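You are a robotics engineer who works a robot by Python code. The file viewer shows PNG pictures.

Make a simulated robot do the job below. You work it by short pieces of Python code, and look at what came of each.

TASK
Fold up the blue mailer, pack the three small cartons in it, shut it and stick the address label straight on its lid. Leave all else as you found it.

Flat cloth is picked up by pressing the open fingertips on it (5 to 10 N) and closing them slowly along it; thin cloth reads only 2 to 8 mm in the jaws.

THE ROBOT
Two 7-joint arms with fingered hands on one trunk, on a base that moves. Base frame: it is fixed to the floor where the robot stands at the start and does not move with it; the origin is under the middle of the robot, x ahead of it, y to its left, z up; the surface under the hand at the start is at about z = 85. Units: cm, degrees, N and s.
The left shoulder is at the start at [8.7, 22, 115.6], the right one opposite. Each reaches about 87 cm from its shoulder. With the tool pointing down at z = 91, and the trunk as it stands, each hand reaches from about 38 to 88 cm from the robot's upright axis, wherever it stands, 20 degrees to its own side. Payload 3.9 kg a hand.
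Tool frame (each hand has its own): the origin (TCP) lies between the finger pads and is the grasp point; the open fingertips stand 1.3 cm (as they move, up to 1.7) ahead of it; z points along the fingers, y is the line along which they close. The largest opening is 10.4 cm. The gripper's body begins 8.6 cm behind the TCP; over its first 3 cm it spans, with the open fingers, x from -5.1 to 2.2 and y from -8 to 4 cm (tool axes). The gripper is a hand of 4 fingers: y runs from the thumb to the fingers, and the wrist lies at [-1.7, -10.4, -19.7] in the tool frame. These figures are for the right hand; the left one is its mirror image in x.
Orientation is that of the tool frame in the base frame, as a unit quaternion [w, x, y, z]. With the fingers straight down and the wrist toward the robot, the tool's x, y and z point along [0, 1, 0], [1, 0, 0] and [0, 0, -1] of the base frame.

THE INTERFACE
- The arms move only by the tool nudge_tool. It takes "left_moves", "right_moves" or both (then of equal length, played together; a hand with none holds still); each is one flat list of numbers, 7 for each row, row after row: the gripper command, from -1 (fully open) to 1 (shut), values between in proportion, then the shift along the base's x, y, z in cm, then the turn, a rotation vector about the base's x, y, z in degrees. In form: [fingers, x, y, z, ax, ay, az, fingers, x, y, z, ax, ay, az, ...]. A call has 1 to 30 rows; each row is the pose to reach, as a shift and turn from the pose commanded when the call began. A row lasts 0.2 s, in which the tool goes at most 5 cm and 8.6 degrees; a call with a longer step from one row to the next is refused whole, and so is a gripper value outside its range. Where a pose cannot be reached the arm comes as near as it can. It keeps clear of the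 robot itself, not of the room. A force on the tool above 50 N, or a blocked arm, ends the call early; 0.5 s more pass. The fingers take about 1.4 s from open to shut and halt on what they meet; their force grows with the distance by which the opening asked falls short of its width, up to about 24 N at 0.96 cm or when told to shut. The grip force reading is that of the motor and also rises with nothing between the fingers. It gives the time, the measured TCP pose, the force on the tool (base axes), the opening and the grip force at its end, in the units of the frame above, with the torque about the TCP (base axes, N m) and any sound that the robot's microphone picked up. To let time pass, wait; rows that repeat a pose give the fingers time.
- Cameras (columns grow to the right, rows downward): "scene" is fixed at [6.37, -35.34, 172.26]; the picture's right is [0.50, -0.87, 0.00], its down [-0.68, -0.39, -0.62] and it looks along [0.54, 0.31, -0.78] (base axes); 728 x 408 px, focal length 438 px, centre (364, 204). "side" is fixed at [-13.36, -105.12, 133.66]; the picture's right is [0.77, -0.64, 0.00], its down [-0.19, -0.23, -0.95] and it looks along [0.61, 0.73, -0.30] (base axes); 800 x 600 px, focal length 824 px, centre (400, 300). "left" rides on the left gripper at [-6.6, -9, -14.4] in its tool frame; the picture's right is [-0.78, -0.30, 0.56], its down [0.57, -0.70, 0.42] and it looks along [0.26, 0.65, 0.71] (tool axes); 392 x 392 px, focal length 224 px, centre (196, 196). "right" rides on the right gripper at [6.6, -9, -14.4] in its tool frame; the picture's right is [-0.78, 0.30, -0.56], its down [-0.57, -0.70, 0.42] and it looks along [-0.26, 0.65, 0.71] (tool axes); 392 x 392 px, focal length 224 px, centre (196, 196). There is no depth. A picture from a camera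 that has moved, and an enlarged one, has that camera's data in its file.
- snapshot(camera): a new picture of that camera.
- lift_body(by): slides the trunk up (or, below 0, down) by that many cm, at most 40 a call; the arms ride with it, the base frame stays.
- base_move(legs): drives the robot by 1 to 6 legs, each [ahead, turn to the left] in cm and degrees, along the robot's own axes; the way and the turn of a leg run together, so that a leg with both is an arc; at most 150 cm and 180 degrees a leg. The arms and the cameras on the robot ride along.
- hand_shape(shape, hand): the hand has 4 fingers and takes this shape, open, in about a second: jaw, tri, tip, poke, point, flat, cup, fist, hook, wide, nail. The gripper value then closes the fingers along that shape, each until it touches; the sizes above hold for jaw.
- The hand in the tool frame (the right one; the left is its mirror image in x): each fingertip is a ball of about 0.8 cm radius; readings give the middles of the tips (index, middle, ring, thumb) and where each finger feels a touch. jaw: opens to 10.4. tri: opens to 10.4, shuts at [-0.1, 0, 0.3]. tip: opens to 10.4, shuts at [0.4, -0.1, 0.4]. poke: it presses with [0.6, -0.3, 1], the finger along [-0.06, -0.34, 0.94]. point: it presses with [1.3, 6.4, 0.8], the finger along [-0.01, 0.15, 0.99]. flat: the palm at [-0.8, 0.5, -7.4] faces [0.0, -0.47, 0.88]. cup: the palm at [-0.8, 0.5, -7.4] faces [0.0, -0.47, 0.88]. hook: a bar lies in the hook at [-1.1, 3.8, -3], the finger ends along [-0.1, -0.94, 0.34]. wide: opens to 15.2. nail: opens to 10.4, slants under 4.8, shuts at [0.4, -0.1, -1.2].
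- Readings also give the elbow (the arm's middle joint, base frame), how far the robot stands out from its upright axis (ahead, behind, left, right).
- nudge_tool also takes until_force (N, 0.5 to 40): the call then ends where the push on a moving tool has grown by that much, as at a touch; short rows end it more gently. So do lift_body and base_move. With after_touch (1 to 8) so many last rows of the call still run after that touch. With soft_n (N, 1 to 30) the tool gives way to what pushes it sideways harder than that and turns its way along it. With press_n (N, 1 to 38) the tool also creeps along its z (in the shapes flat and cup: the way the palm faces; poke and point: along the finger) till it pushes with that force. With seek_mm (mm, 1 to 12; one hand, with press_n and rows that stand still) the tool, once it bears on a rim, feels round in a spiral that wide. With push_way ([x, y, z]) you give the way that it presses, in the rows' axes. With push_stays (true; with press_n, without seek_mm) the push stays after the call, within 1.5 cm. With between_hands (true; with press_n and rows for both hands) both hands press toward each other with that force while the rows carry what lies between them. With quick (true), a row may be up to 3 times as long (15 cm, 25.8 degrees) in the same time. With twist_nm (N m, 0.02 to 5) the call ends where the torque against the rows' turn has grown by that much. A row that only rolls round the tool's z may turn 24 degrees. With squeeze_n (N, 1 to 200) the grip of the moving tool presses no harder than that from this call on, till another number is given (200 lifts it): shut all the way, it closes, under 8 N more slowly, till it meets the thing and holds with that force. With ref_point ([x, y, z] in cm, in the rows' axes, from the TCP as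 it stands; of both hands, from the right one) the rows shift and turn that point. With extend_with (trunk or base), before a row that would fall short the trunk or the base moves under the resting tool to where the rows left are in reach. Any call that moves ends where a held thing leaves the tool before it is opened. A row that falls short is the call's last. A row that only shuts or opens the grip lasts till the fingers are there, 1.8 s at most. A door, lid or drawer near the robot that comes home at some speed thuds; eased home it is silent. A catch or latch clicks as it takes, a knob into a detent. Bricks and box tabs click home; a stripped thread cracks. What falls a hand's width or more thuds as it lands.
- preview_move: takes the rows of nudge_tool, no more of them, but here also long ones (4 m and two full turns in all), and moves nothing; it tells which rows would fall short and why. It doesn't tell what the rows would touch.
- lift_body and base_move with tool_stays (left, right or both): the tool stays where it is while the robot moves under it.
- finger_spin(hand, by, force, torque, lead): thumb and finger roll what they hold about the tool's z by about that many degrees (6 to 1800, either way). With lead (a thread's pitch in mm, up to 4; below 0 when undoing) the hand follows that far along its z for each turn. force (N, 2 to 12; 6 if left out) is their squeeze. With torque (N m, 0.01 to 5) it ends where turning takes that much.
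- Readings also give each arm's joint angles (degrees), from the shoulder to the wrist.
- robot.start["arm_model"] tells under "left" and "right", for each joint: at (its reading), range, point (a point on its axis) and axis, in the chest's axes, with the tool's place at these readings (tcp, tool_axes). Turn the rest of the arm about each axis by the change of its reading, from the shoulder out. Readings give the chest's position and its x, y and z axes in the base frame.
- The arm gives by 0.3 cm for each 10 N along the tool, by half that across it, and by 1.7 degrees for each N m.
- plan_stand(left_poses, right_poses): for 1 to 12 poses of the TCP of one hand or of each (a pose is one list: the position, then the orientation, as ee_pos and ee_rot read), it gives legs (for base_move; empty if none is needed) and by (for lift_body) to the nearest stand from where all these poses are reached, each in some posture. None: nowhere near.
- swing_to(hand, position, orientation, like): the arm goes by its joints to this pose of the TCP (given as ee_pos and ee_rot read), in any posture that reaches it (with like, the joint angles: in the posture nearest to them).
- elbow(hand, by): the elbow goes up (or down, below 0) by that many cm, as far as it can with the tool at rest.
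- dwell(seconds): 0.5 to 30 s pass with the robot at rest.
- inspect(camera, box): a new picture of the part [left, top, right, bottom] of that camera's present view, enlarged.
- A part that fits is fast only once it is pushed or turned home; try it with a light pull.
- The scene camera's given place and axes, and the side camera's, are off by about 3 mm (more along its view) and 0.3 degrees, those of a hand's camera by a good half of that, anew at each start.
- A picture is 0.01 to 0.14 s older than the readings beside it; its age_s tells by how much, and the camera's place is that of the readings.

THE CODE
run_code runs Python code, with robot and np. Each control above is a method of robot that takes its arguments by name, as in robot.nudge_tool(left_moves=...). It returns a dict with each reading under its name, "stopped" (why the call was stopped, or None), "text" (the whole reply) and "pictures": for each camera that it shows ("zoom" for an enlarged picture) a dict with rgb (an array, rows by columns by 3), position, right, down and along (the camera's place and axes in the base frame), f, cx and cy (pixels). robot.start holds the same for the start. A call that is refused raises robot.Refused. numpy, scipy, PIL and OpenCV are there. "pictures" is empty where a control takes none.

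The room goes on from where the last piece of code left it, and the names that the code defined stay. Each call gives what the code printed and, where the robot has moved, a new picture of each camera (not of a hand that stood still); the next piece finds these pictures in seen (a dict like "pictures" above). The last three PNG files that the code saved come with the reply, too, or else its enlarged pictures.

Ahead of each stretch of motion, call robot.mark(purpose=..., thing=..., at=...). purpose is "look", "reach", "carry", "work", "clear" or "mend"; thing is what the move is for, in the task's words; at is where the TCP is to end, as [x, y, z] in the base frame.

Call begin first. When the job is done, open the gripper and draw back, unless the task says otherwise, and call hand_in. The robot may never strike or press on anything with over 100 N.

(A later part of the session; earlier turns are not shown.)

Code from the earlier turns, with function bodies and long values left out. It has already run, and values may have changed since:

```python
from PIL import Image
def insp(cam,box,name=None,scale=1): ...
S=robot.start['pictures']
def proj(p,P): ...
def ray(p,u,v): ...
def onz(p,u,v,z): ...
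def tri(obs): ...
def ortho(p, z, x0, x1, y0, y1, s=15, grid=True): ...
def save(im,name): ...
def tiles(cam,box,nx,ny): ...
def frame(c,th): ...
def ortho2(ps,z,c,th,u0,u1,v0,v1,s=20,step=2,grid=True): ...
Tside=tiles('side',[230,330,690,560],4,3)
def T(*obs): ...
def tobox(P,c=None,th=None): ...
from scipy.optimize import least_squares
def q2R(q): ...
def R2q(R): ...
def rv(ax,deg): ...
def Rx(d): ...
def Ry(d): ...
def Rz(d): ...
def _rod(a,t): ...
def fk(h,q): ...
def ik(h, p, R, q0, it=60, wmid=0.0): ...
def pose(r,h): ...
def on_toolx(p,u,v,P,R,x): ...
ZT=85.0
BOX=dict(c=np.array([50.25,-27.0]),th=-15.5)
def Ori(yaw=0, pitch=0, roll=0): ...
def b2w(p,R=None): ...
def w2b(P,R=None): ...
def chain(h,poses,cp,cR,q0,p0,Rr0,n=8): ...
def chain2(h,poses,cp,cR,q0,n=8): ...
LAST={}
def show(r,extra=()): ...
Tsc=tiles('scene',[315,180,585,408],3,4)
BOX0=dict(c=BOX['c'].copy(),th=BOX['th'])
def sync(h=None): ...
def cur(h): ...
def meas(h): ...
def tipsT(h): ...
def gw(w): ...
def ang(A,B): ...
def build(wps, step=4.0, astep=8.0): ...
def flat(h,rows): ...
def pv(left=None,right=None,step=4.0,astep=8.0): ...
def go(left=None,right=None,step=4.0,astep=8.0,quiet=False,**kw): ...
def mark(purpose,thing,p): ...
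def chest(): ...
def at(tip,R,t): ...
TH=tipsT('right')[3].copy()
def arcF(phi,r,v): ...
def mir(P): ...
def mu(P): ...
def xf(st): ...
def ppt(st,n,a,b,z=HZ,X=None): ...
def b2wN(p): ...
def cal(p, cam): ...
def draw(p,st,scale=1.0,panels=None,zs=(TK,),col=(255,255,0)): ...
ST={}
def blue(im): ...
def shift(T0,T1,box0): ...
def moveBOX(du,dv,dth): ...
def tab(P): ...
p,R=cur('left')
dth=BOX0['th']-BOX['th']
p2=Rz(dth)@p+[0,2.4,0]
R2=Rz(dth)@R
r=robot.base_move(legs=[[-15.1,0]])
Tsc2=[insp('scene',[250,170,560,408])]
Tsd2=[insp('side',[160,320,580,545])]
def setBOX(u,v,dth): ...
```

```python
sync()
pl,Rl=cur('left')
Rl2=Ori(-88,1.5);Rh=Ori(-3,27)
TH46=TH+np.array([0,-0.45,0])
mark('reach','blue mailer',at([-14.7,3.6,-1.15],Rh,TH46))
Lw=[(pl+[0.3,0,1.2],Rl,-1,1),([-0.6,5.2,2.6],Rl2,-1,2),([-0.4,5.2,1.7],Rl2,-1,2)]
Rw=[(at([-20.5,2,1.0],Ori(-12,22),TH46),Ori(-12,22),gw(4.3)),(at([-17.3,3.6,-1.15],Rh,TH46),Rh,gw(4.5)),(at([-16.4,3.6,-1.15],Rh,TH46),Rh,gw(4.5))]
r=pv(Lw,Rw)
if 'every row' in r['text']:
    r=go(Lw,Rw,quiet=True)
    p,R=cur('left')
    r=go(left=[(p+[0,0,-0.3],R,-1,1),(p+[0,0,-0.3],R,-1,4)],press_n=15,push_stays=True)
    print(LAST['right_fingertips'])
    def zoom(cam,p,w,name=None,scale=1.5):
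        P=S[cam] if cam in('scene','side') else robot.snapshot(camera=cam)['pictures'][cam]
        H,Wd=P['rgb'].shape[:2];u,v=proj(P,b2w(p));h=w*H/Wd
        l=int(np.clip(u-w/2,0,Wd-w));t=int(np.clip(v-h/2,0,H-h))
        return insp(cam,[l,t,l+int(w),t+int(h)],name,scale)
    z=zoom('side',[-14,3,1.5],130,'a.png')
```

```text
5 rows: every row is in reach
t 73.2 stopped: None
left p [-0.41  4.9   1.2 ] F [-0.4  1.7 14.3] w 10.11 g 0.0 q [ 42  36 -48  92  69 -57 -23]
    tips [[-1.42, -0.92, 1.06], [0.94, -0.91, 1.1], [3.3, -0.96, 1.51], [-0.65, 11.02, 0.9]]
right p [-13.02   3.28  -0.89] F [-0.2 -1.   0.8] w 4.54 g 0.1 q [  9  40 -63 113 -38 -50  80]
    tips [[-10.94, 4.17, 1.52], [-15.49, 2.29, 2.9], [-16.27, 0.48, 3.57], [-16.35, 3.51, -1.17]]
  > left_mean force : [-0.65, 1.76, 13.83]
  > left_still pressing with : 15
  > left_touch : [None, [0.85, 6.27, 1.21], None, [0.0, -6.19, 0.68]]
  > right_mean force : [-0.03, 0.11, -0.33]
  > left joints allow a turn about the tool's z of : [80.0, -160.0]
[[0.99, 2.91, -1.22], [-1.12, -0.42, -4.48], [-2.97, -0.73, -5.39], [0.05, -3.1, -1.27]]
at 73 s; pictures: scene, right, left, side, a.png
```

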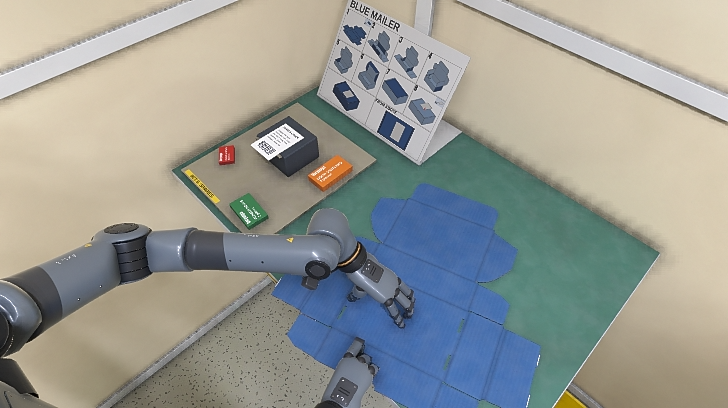

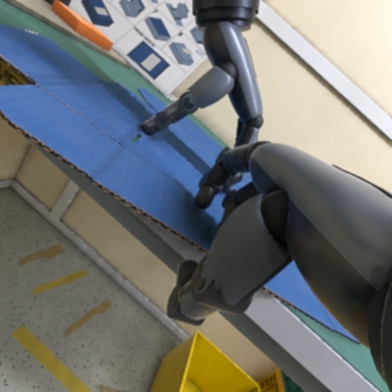

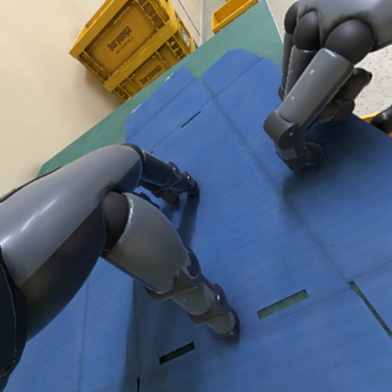

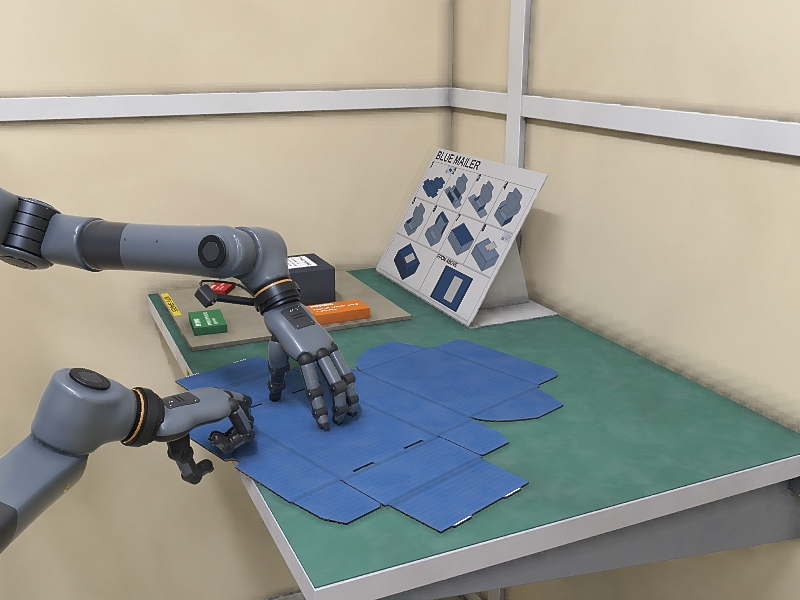

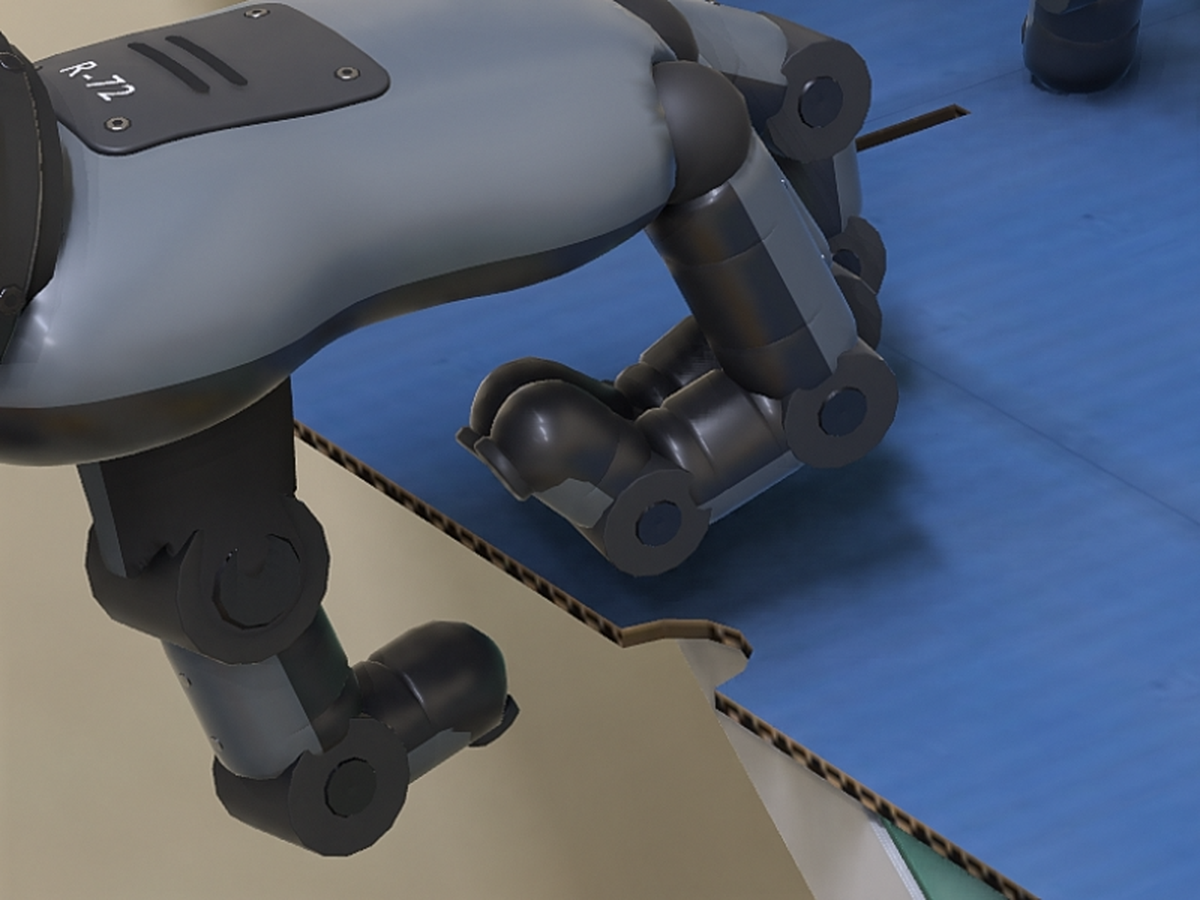

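```python
TH=np.array([0.07,-3.13,-1.3])
def ballF(phi,r,v,off=0.95):
    a=np.radians(phi);return np.array([-7.95-r*np.cos(a)-off*np.sin(a),v,0.15+r*np.sin(a)-off*np.cos(a)])
W=[(at([-14.3,3.6,-1.15],Rh,TH),Rh,None,2)]
for phi,r_,v in ((5,6.3,3.6),(13,6.1,3.4),(21,5.8,2.6),(28,5.5,1),(35,5.4,-1),(42,5.4,-3),(50,5.5,-4.6),(60,5.6,-5.5),(70,5.7,-5.7),(80,5.8,-5.7),(90,5.8,-5.7)):
    W.append((at(ballF(phi,r_,v),Rh,TH),Rh,None,1))
W.append((W[-1][0],Rh,None,3))
mark('work','blue mailer',W[-1][0])
r=pv(right=W)
if 'every row' in r['text']:
    r=go(right=W)
    z=zoom('side',[-7,-3,3],260);save(draw(z,{'F':90},1.5),'a.png')
```

```text
16 rows: every row is in reach
t 76.9 stopped: None
left p [-0.25  4.78  1.25] F [ 2.2  1.  15. ] w 10.15 g 0.1 q [ 42  36 -48  92  69 -56 -23]
    tips [[-1.25, -1.04, 1.11], [1.04, -1.25, 1.07], [3.47, -1.08, 1.57], [-0.57, 10.6, 0.82]]
right p [-5.67 -6.04  6.41] F [-4.8 -1.8  1.3] w 4.55 g 0.1 q [ 21  50 -54 115 -14 -46  72]
    tips [[-3.47, -5.14, 8.9], [-8.15, -7.04, 10.2], [-8.93, -8.86, 10.87], [-9.0, -5.83, 6.12]]
  > left_mean force : [1.79, 0.24, 14.5]
  > left_still pressing with : 15
  > left_touch : [None, [0.87, 6.19, 1.18], None, [-0.08, -5.92, 0.77]]
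  > right_mean force : [-4.77, -1.11, 0.5]
  > right_touch : [None, None, None, [0.38, -2.67, -0.61]]
  > right joints allow a turn about the tool's z of : [120.0, -280.0]
at 77 s; pictures: scene, right, side, a.png
```

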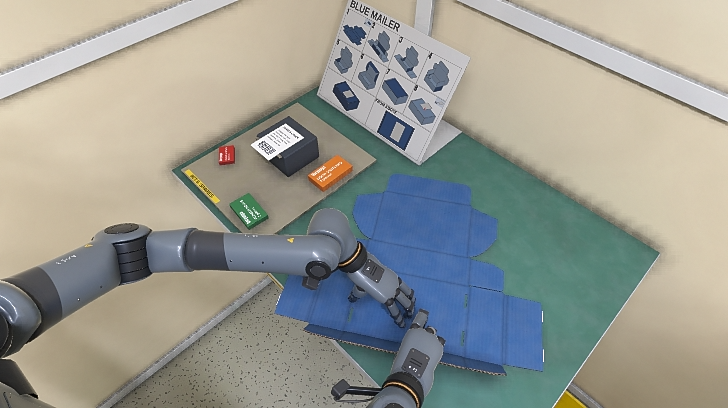

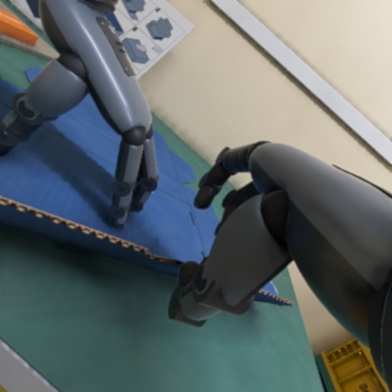

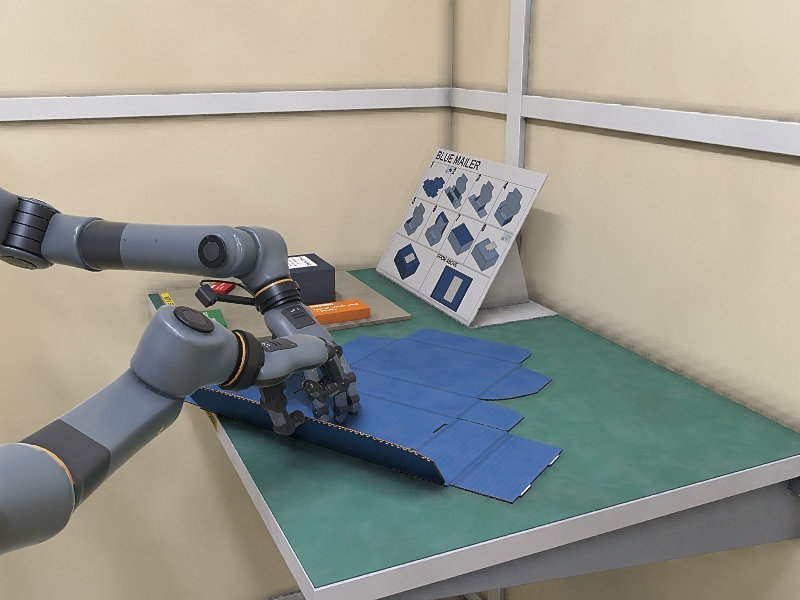

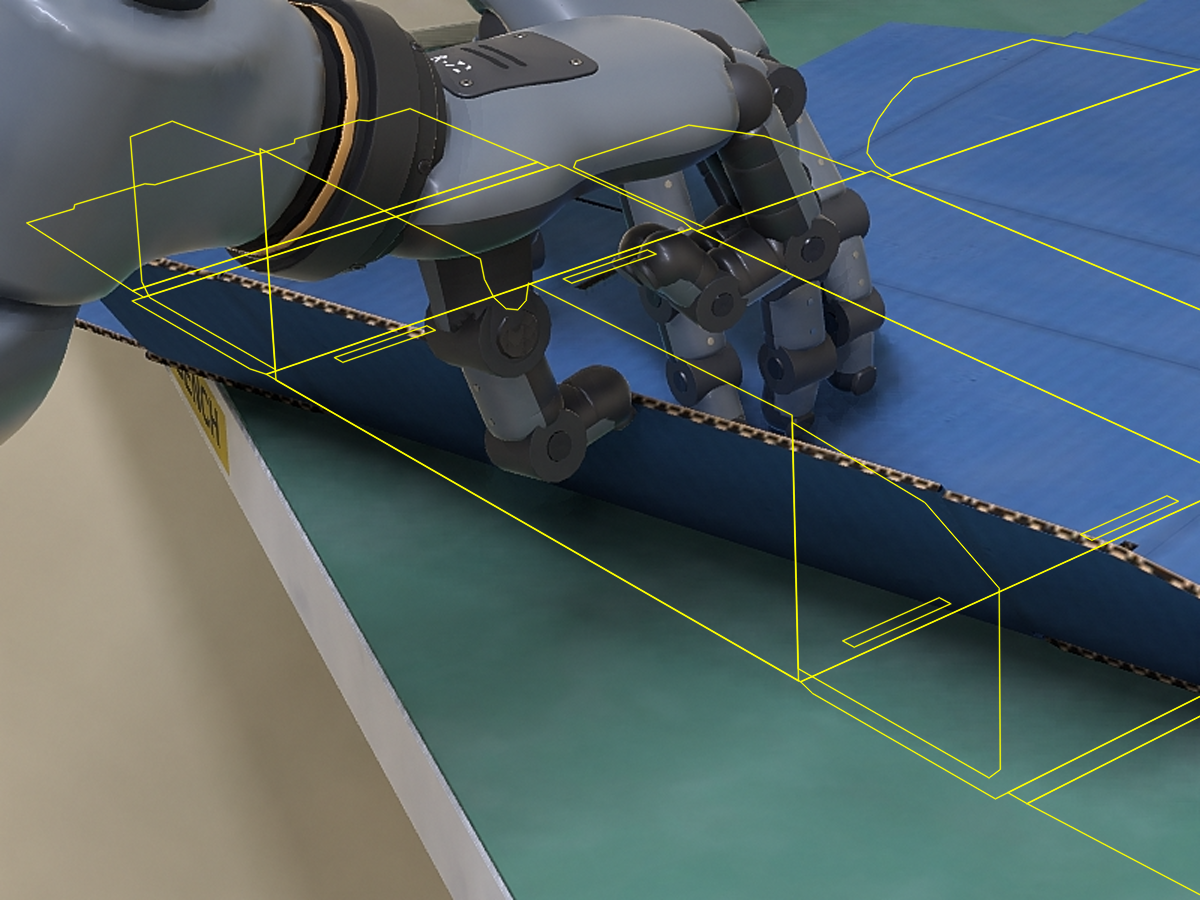

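```python
zs=insp('side',[170,310,580,520],'a.png',1.7)
zc=insp('scene',[260,165,560,400],'b.png',1.9)
zl=robot.snapshot(camera='left')['pictures']['left'];Image.fromarray(zl['rgb']).resize((980,980),Image.LANCZOS).save('c.png')
```

```text
at 77 s; pictures: a.png, b.png, c.png
```

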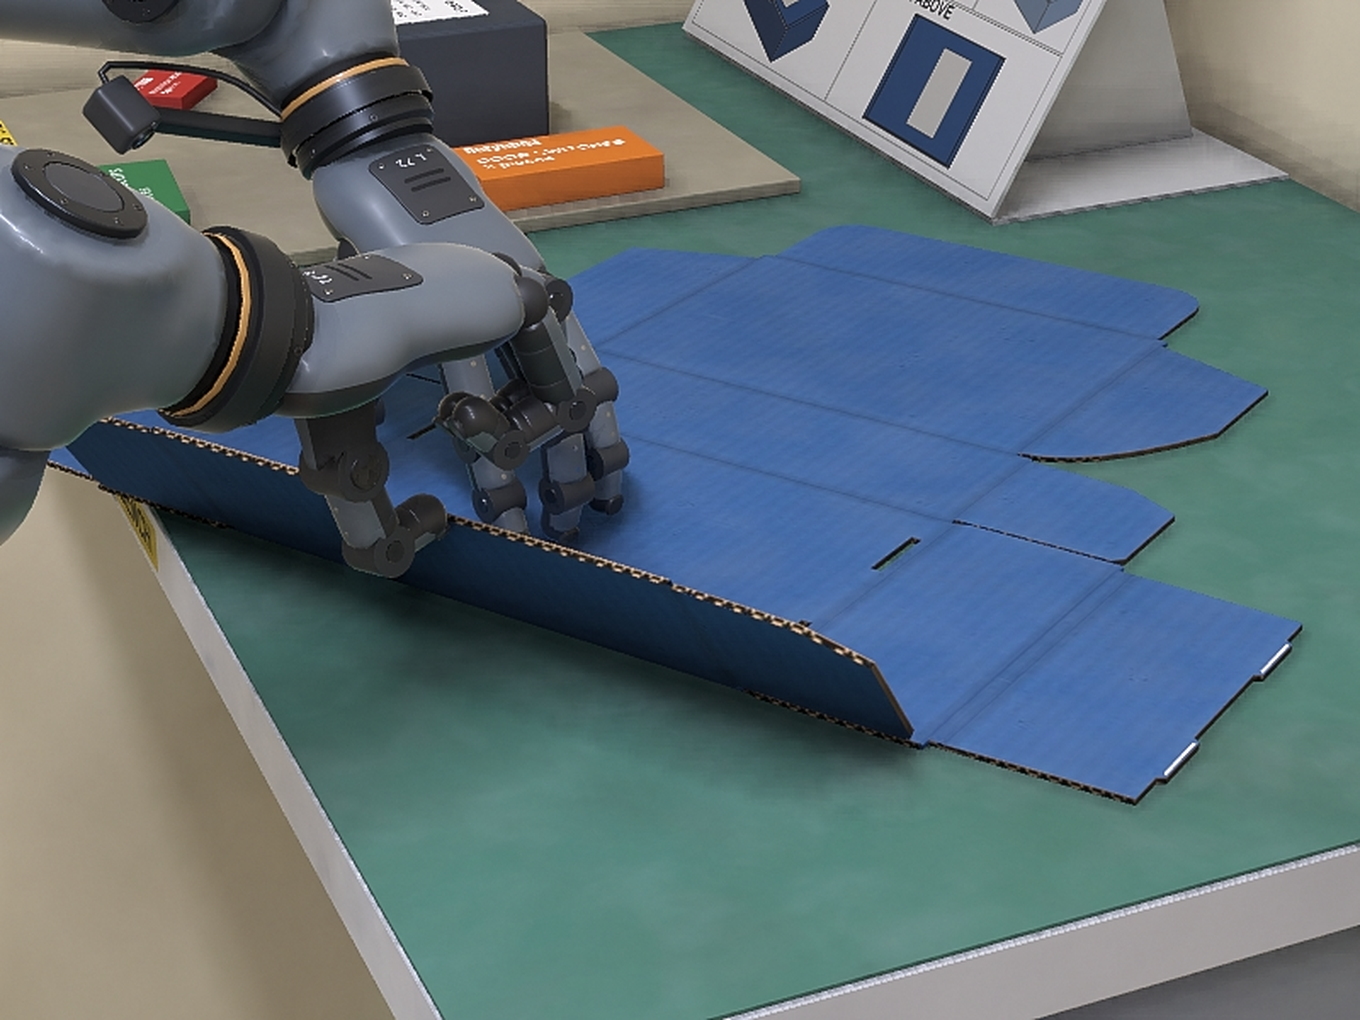

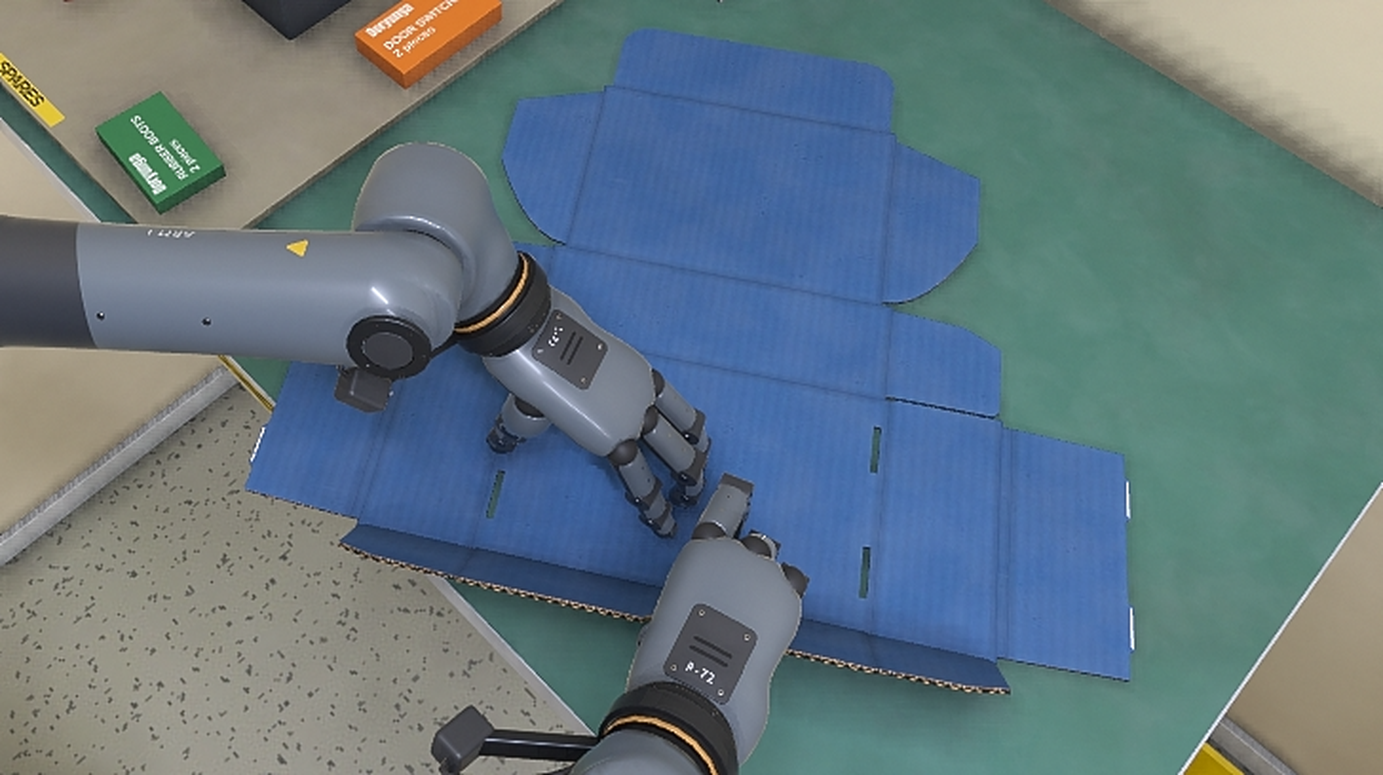

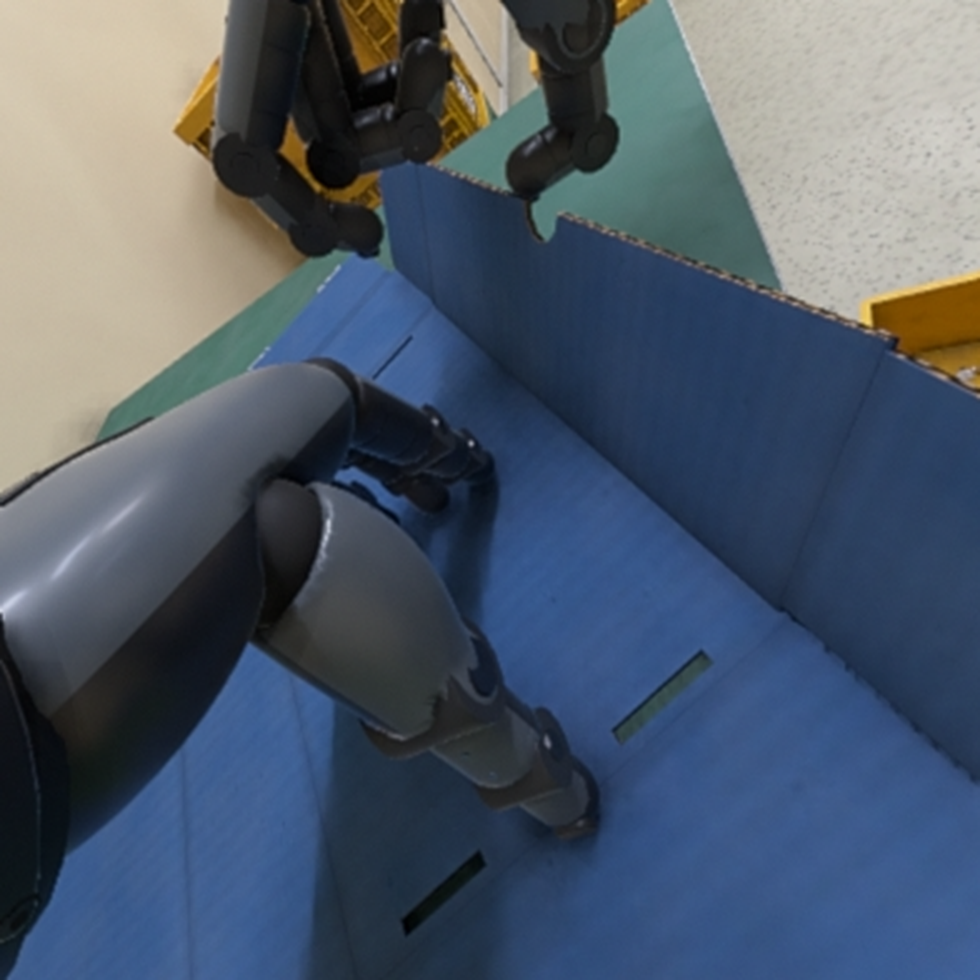

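```python
def fit(obs,free,st0,verbose=True):
    # obs: (picture, scale, col,row, panel, a, b, z)
    def res(x):
        st=dict(st0);st.update(zip(free,x));X=xf(st)
        o=[]
        for p,s,c,r_,n,a,b,z in obs:
            P=b2wN(ppt(st,n,a,b,z,X));d=(P-p['position'])@p['along']
            o+=list((proj(p,P)-np.array([c,r_])/s)*d/p['f'])
        return np.array(o)
    s=least_squares(res,[st0.get(k,0)+0.01 for k in free],loss='soft_l1',f_scale=0.3)
    st=dict(st0);st.update(zip(free,s.x))
    if verbose: print({k:round(float(st[k]),2) for k in free},'res',np.round(np.hypot(*s.fun.reshape(-1,2).T),2))
    return st
def adopt(st):
    moveBOX(st.pop('du',0),st.pop('dv',0),st.pop('dth',0));ST.clear();ST.update(st)
    print('box in table frame',np.round(tab(b2w([0,0,0]))[:2],2),round(BOX['th']-BOX0['th'],1),'robot in box frame',np.round(w2b(LAST['chest position']),1))
obs=[(zs,1.7,1303,624,'Ri',7.4,-27.55,.3),(zs,1.7,1137,798,'Ri',-7.4,-27.55,.3),(zs,1.7,1268,390,'DR',27.95,-17.7,.3),(zs,1.7,1174,516,'BR',13.5,-19.6,.3),(zs,1.7,630,249,'DL',27.95,17.7,.3),
(zs,1.7,875,659,'FR',-13.5,-19.6,.3),(zs,1.7,670,579,'F',-15.3,-12.08,.3),
(zc,1.9,1124,454,'Ri',7.4,-27.55,.3),(zc,1.9,1130,680,'Ri',-7.4,-27.55,.3),(zc,1.9,246,487,'Li',-7.4,27.55,.3),(zc,1.9,519,99,'DL',27.95,17.7,.3),(zc,1.9,979,178,'DR',27.95,-17.7,.3),
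(zc,1.9,1009,690,'FR',-13.5,-19.6,.3),(zc,1.9,340,541,'FL',-13.5,19.6,.3),
(zl,2.5,893,340,'F',-15.3,12.08,.3),(zl,2.5,560,216,'F',-15.3,1.1,.3),(zl,2.5,417,164,'F',-15.3,-12.08,.3)]
st=fit(obs,['du','dv','dth','F'],{'F':55,'dth':12})
adopt(st)
def tipsB(h):
    p,R=meas(h);return tipsT(h)@R.T+p
print(np.round(tipsB('left'),2),np.round(tipsB('right'),2))
for v in (12,16,19.7,27.5): print(v,'overhang of left wall',-21.05-tab(b2w([-8,v,0]))[0])
```

```text
{'du': 3.17, 'dv': -0.55, 'dth': 13.83, 'F': 54.4} res [0.21 0.07 0.35 0.31 0.5  0.03 0.16 0.07 0.02 0.16 0.03 0.1  0.15 0.14
 0.48 0.39 0.66]
box in table frame [-5.01  2.33] 32.9 robot in box frame [-53.9  35.5  37.7]
[[-4.4   0.58  1.11]
 [-2.23 -0.17  1.07]
 [ 0.17 -0.58  1.57]
 [-0.96 11.72  0.82]] [[ -7.54  -2.87   8.9 ]
 [-12.54  -3.6   10.2 ]
 [-13.73  -5.18  10.87]
 [-13.08  -2.21   6.12]]
12 overhang of left wall -2.808753923138788
16 overhang of left wall -0.6370332014118709
19.7 overhang of left wall 1.3718084661855308
27.5 overhang of left wall 5.606663873553039
at 77 s; pictures: none, as the robot has not moved
```

```python
sync('right')
Rh=Ori(-10,27)
W=[(at(ballF(50,6.9,-2.6),Ori(-15,27),TH),Ori(-15,27),None,1),(at(ballF(44,6.2,-3.3),Ori(-13,27),TH),Ori(-13,27),None,1),(at(ballF(37,5.8,-4.0),Rh,TH),Rh,None,1),(at(ballF(31,5.8,-4.5),Rh,TH),Rh,None,1)]
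W.append((W[-1][0],Rh,None,2))
mark('mend','blue mailer',W[-1][0])
r=go(right=W)
z=zoom('side',[-7,-5,3],300);
im=draw(z,{'F':30},1.5,panels=['base','F','FR','R','Ri']);save(im,'a.png')
```

```text
t 79.4 stopped: None
left p [-2.06  6.13  1.32] F [ 1.1  2.2 14.5] w 9.34 g 0.1 q [ 42  36 -48  92  69 -57 -23]
    tips [[-4.42, 0.72, 1.15], [-2.28, -0.04, 1.07], [0.15, -0.44, 1.59], [-0.93, 11.96, 1.05]]
right p [-9.88 -5.17  2.4 ] F [-0.2  0.7 -0.8] w 4.5 g 0.0 q [ 20  52 -54 106 -16 -31  72]
    tips [[-7.58, -4.55, 4.89], [-12.46, -5.83, 6.2], [-13.47, -7.53, 6.87], [-13.16, -4.53, 2.12]]
  > left_mean force : [0.23, 2.47, 15.21]
  > left_still pressing with : 15
  > left_touch : [None, [0.91, 6.41, 1.15], None, [-0.38, -6.53, 0.76]]
  > right_mean force : [-0.57, 0.13, -0.45]
  > right_touch : [None, None, None, [0.11, -2.36, -1.75]]
  > right joints allow a turn about the tool's z of : [130.0, -330.0]
at 80 s; pictures: scene, right, left, side, a.png
```

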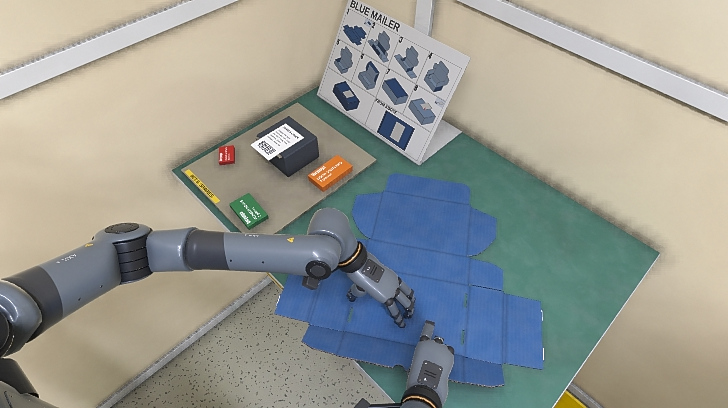

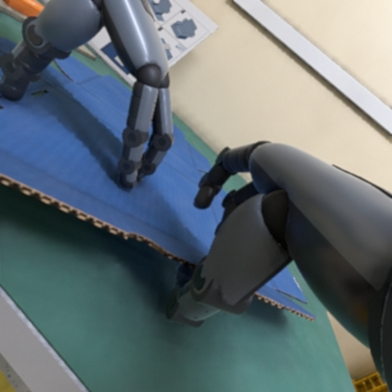

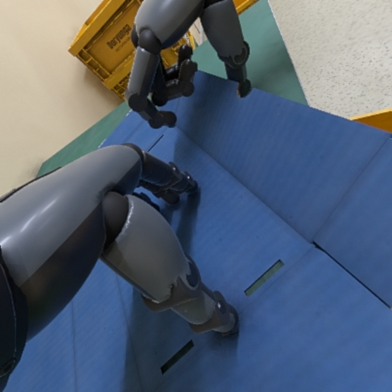

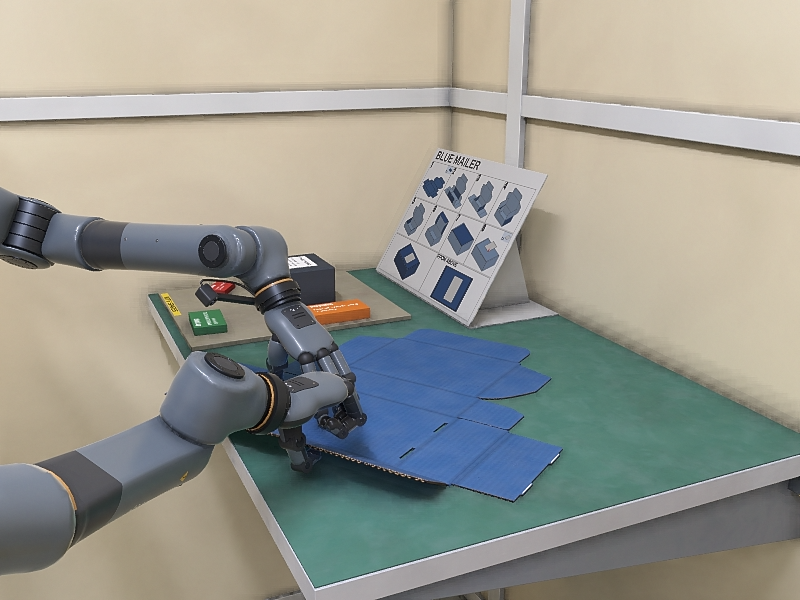

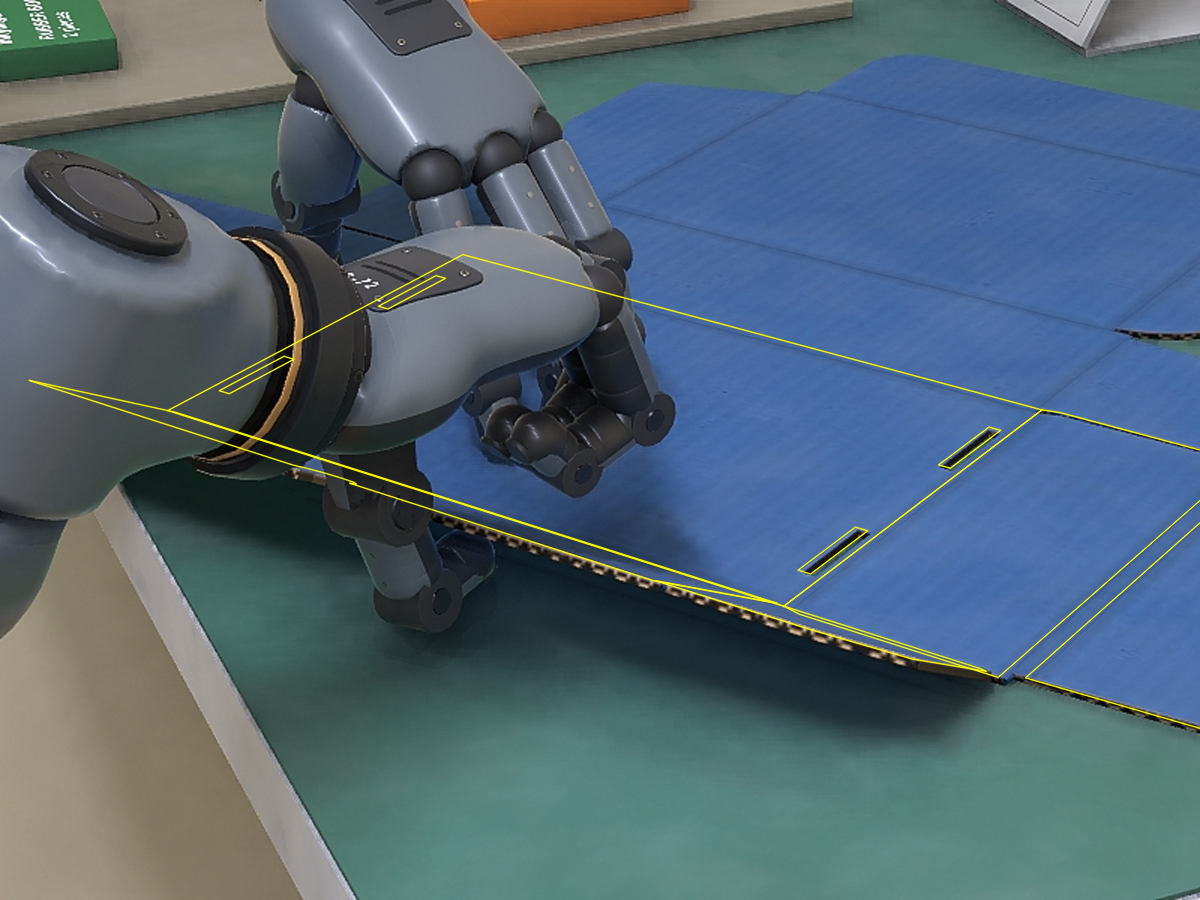

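```python
sync('left');p,R=cur('left')
RW=Ori(-90,0)
mark('mend','blue mailer',[-1.0,3.2,-0.2])
r=go(left=[(p+[0.2,-0.2,1.0],R,-1,1),([-1.0,3.2,2.4],RW,-1,2)],quiet=True)
r=robot.hand_shape(shape='wide',hand='left');show(r);print(r['left_fingertips'])
zt=tipsB('left')[:,2].min()
p,R=cur('left');dz=zt-1.25
r=go(left=[(p-[0,0,dz],R,-1,2),(p-[0,0,dz],R,-1,7)],press_n=18,push_stays=True)
print(r['left_fingertips'])
z=zoom('side',[-1,2,3],170,'a.png')
```

```text
t 83.6 stopped: None
left p [-1.14  3.25  1.49] F [ 0.1 -0.9  0.1] w 15.02 g 0.1 q [ 44  32 -50  88  58 -57  -7]
    tips [[-2.67, -4.92, 2.85], [-0.05, -5.01, 2.66], [2.59, -4.96, 2.92], [-1.16, 11.53, 2.88]]
right p [-9.79 -5.34  2.17] F [ 0.1 -0.1 -0.7] w 4.55 g 0.0 q [ 20  52 -54 106 -16 -31  72]
    tips [[-7.48, -4.73, 4.65], [-12.36, -6.02, 5.97], [-13.36, -7.72, 6.64], [-13.06, -4.66, 1.92]]
  > right_touch : [None, None, None, [0.11, -2.52, -1.81]]
[[-1.51, 8.17, -1.39], [1.11, 8.25, -1.23], [3.75, 8.19, -1.52], [-0.07, -8.28, -1.34]]
t 85.5 stopped: None
left p [-1.    3.16 -0.42] F [ 1.6  1.3 18. ] w 15.21 g 0.0 q [ 43  30 -51  85  58 -54  -9]
    tips [[-2.62, -5.13, 1.25], [0.07, -5.26, 1.14], [2.56, -5.08, 1.25], [-0.98, 11.57, 0.96]]
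right p [-9.72 -5.15  2.37] F [ 0.3 -1.  -1.7] w 4.53 g 0.1 q [ 20  51 -54 106 -16 -31  72]
    tips [[-7.41, -4.54, 4.85], [-12.29, -5.81, 6.17], [-13.3, -7.51, 6.85], [-12.99, -4.59, 2.09]]
  > left_mean force : [0.26, 1.86, 17.35]
  > left_still pressing with : 18
  > left_touch : [None, [1.1, 8.88, -0.56], None, [0.06, -8.53, -0.88]]
  > right_mean force : [-0.29, -0.42, -1.13]
  > right_touch : [None, None, None, [0.13, -2.45, -1.8]]
  > left joints allow a turn about the tool's z of : [60.0, -120.0]
[[-1.57, 8.32, -1.57], [1.12, 8.43, -1.46], [3.61, 8.24, -1.57], [-0.03, -8.39, -1.48]]
at 86 s; pictures: scene, left, side, a.png
```

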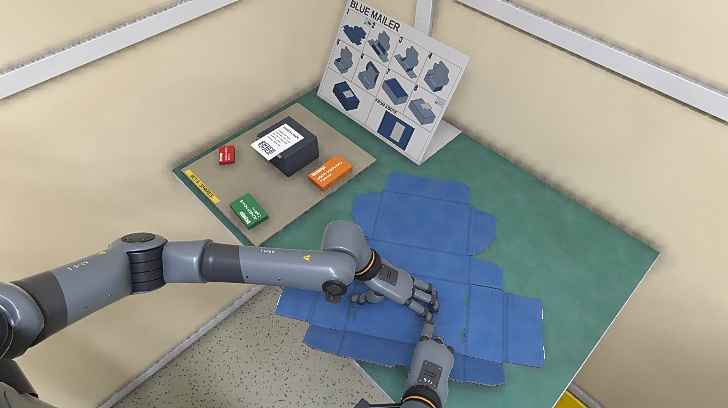

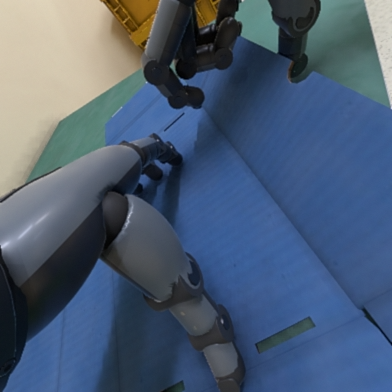

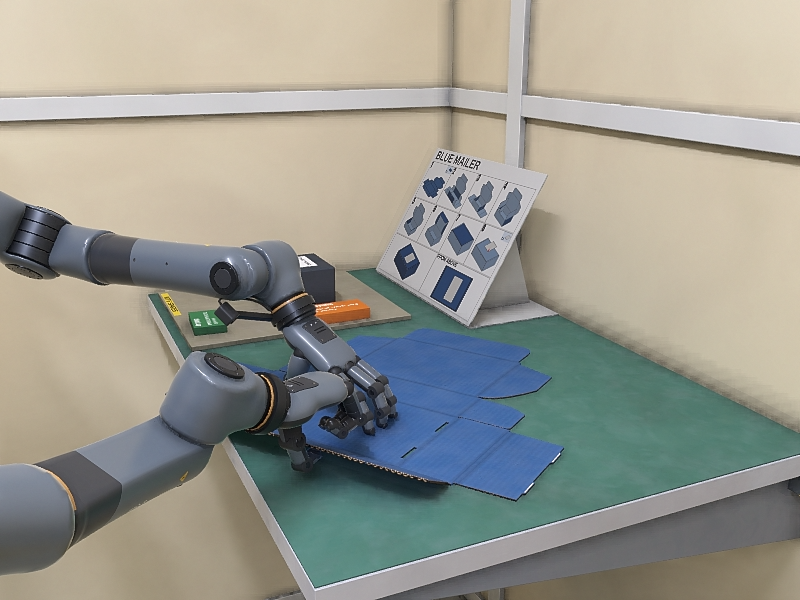

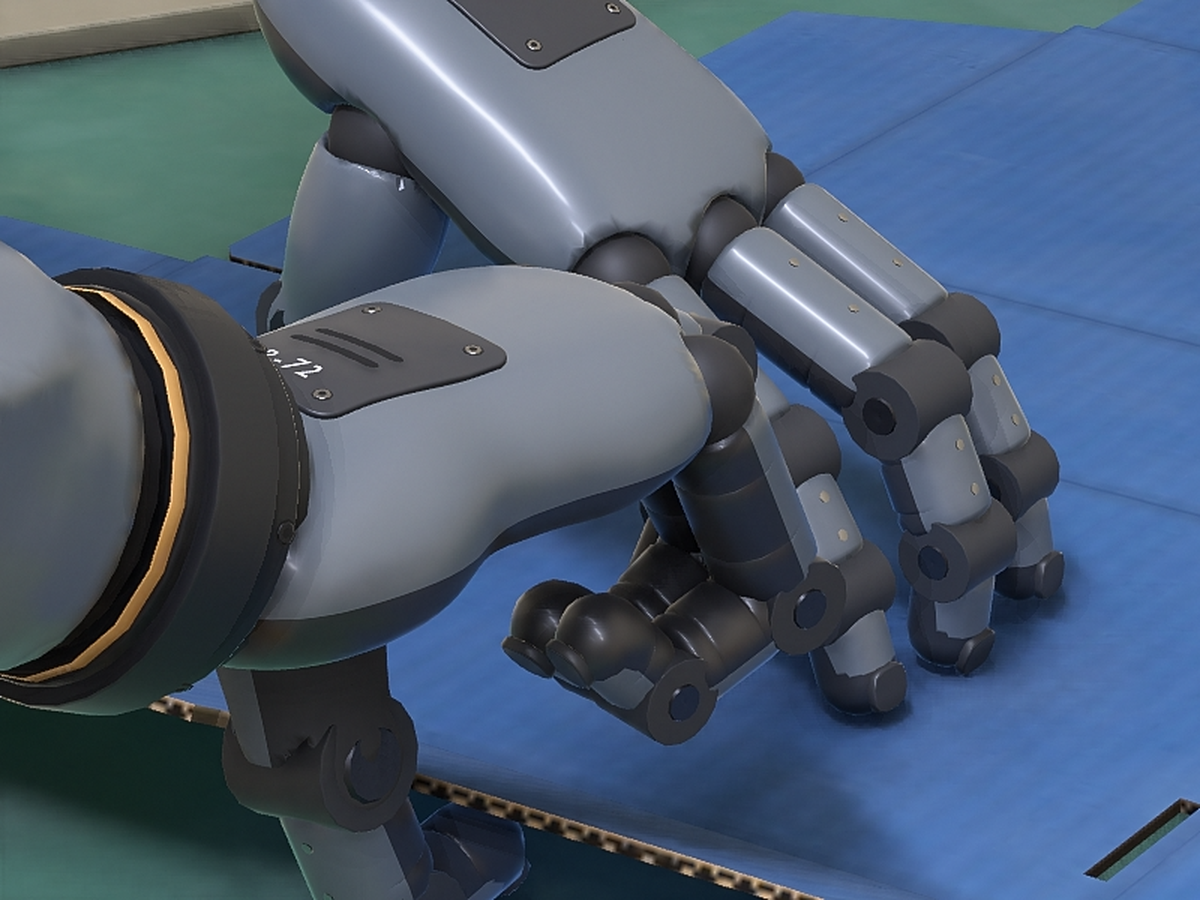

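```python
p,R=cur('left')
mark('work','blue mailer',at(ballF(118,5.9,-4.6),Rh,TH))
r=go(left=[(p,R,-1,3)],press_n=26,push_stays=True,quiet=True)
Rh2=Ori(-4,27)
W=[]
for phi,r_ in ((38,5.7),(46,5.7),(55,5.7),(65,5.7),(75,5.8),(85,5.8),(95,5.9),(104,5.9),(112,5.9),(118,5.9)):
    W.append((at(ballF(phi,r_,-4.6),Rh2,TH),Rh2,None,1))
W.append((W[-1][0],Rh2,None,2))
r=pv(right=W)
if 'every row' in r['text']:
    r=go(right=W)
    zs=zoom('side',[-3,-8,3],330);save(draw(zs,{'F':115},1.5,panels=['base','F','FR','R','Ri','lid']),'a.png')
```

```text
12 rows: every row is in reach
t 89.5 stopped: None
left p [-1.02  3.07 -0.41] F [ 1.1  2.6 24.6] w 15.21 g 0.0 q [ 43  30 -51  85  57 -53  -9]
    tips [[-2.65, -5.21, 1.29], [0.02, -5.28, 1.13], [2.53, -5.17, 1.31], [-1.01, 11.48, 0.92]]
right p [-2.63 -4.96  6.18] F [-2.4 -1.1  1.4] w 4.53 g 0.2 q [ 37  49 -61  99   0 -28  66]
    tips [[-0.39, -4.11, 8.66], [-5.12, -5.87, 9.98], [-5.96, -7.66, 10.66], [-6.04, -4.67, 6.07]]
  > left_mean force : [0.02, 2.6, 24.36]
  > left_still pressing with : 26
  > left_touch : [None, [1.05, 8.9, -0.7], None, [0.0, -8.47, -0.92]]
  > right_mean force : [-2.65, -1.15, 1.64]
  > right_touch : [None, None, None, [0.61, -2.5, -0.48]]
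  > right joints allow a turn about the tool's z of : [90.0, -330.0]
at 90 s; pictures: scene, right, side, a.png
```

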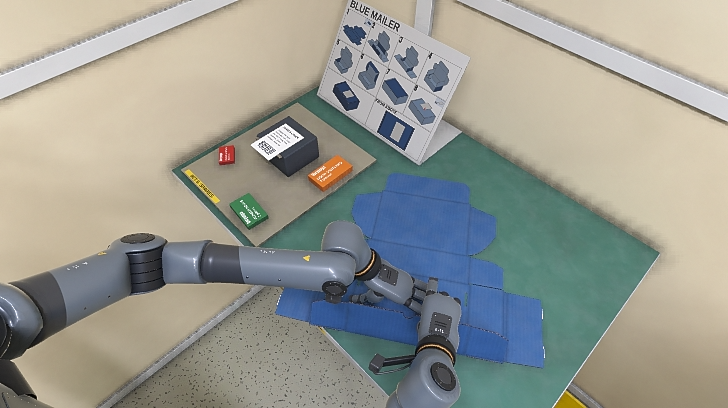

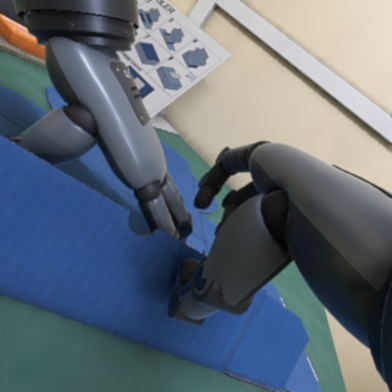

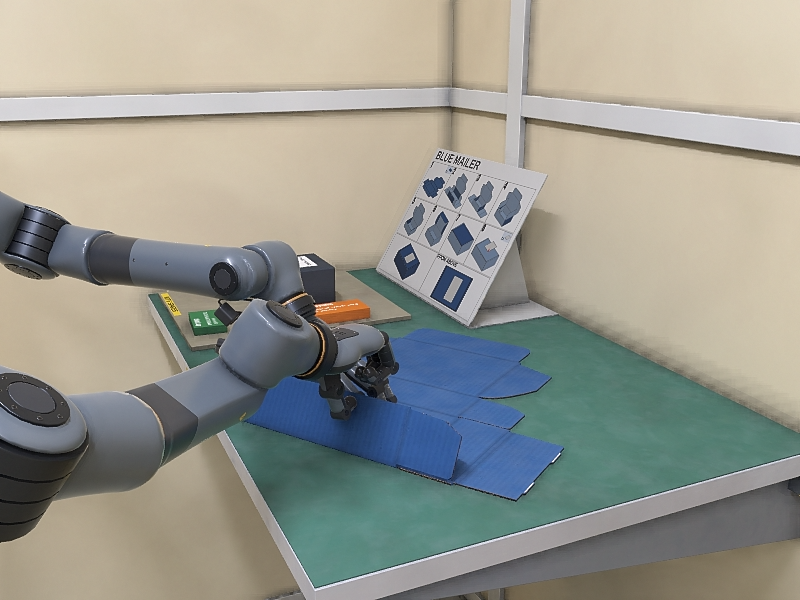

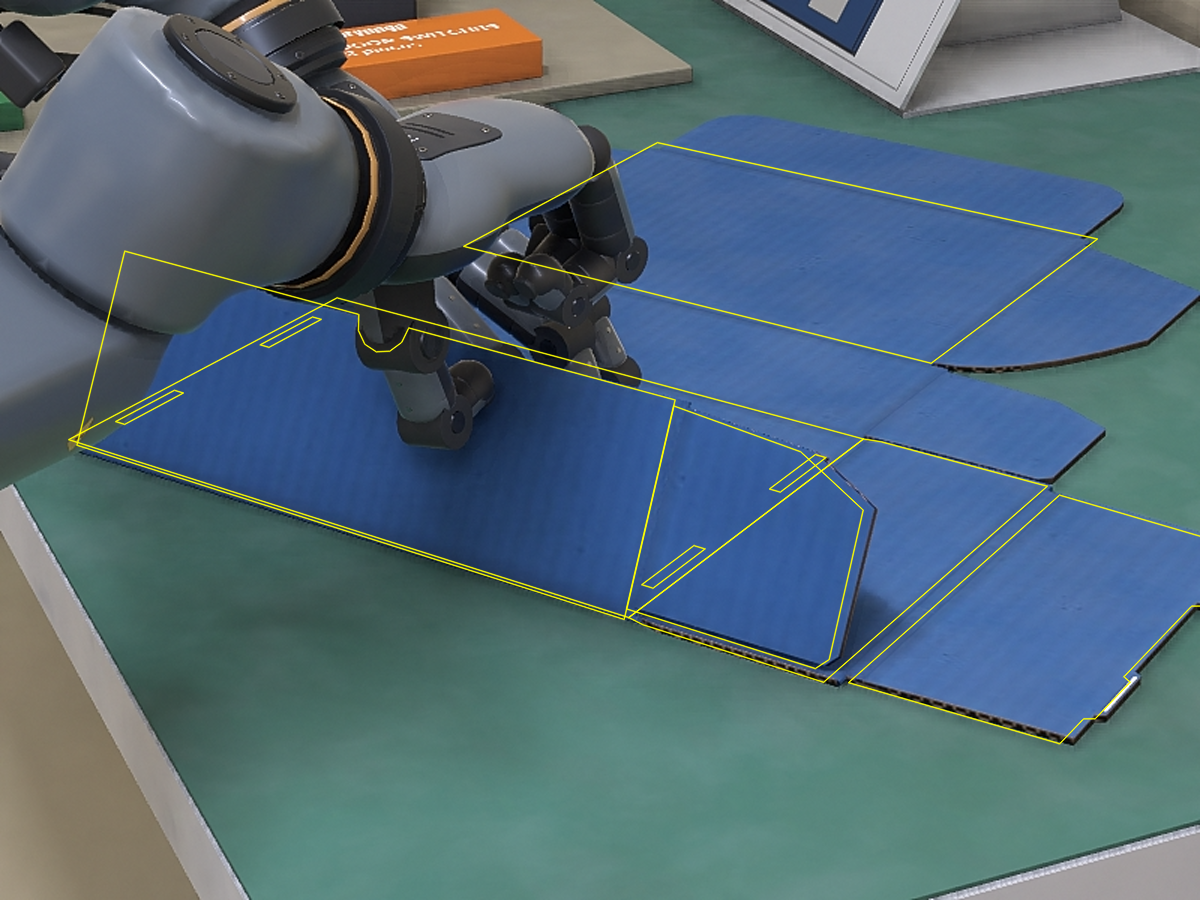

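```python
W=[(at(ballF(105,5.9,-4.7),Rh2,TH),Rh2,None,1),(at(ballF(90,5.9,-4.9),Rh2,TH),Rh2,None,1),(at(ballF(76,5.9,-6),Rh2,TH),Rh2,None,1),(at([-11.5,-11,4.8],Rh2,TH),Rh2,None,2)]
mark('reach','blue mailer',W[-1][0])
r=go(right=W)
zs=zoom('side',[-3,-8,3],330,'a.png');zc=zoom('scene',[0,0,3],290,'b.png',1.8)
```

```text
t 91.7 stopped: None
left p [-1.01  3.04 -0.39] F [ 0.7  2.5 26.1] w 15.18 g 0.0 q [ 43  30 -51  85  57 -53  -9]
    tips [[-2.62, -5.25, 1.33], [0.1, -5.33, 1.08], [2.56, -5.19, 1.35], [-0.97, 11.55, 0.97]]
right p [ -7.95 -11.27   4.78] F [-0.3  0.4 -0.7] w 4.58 g 0.1 q [ 30  59 -58 100  -3 -17  69]
    tips [[-5.71, -10.43, 7.26], [-10.44, -12.19, 8.58], [-11.28, -13.98, 9.26], [-11.37, -10.86, 4.46]]
  > left_still pressing with : 26
  > left_touch : [None, [0.94, 8.87, -0.53], None, [0.01, -8.45, -0.96]]
  > right_touch : [None, None, None, [0.16, -2.29, -1.35]]
  > right joints allow a turn about the tool's z of : [190.0, -320.0]
at 92 s; pictures: scene, right, side, a.png, b.png
```

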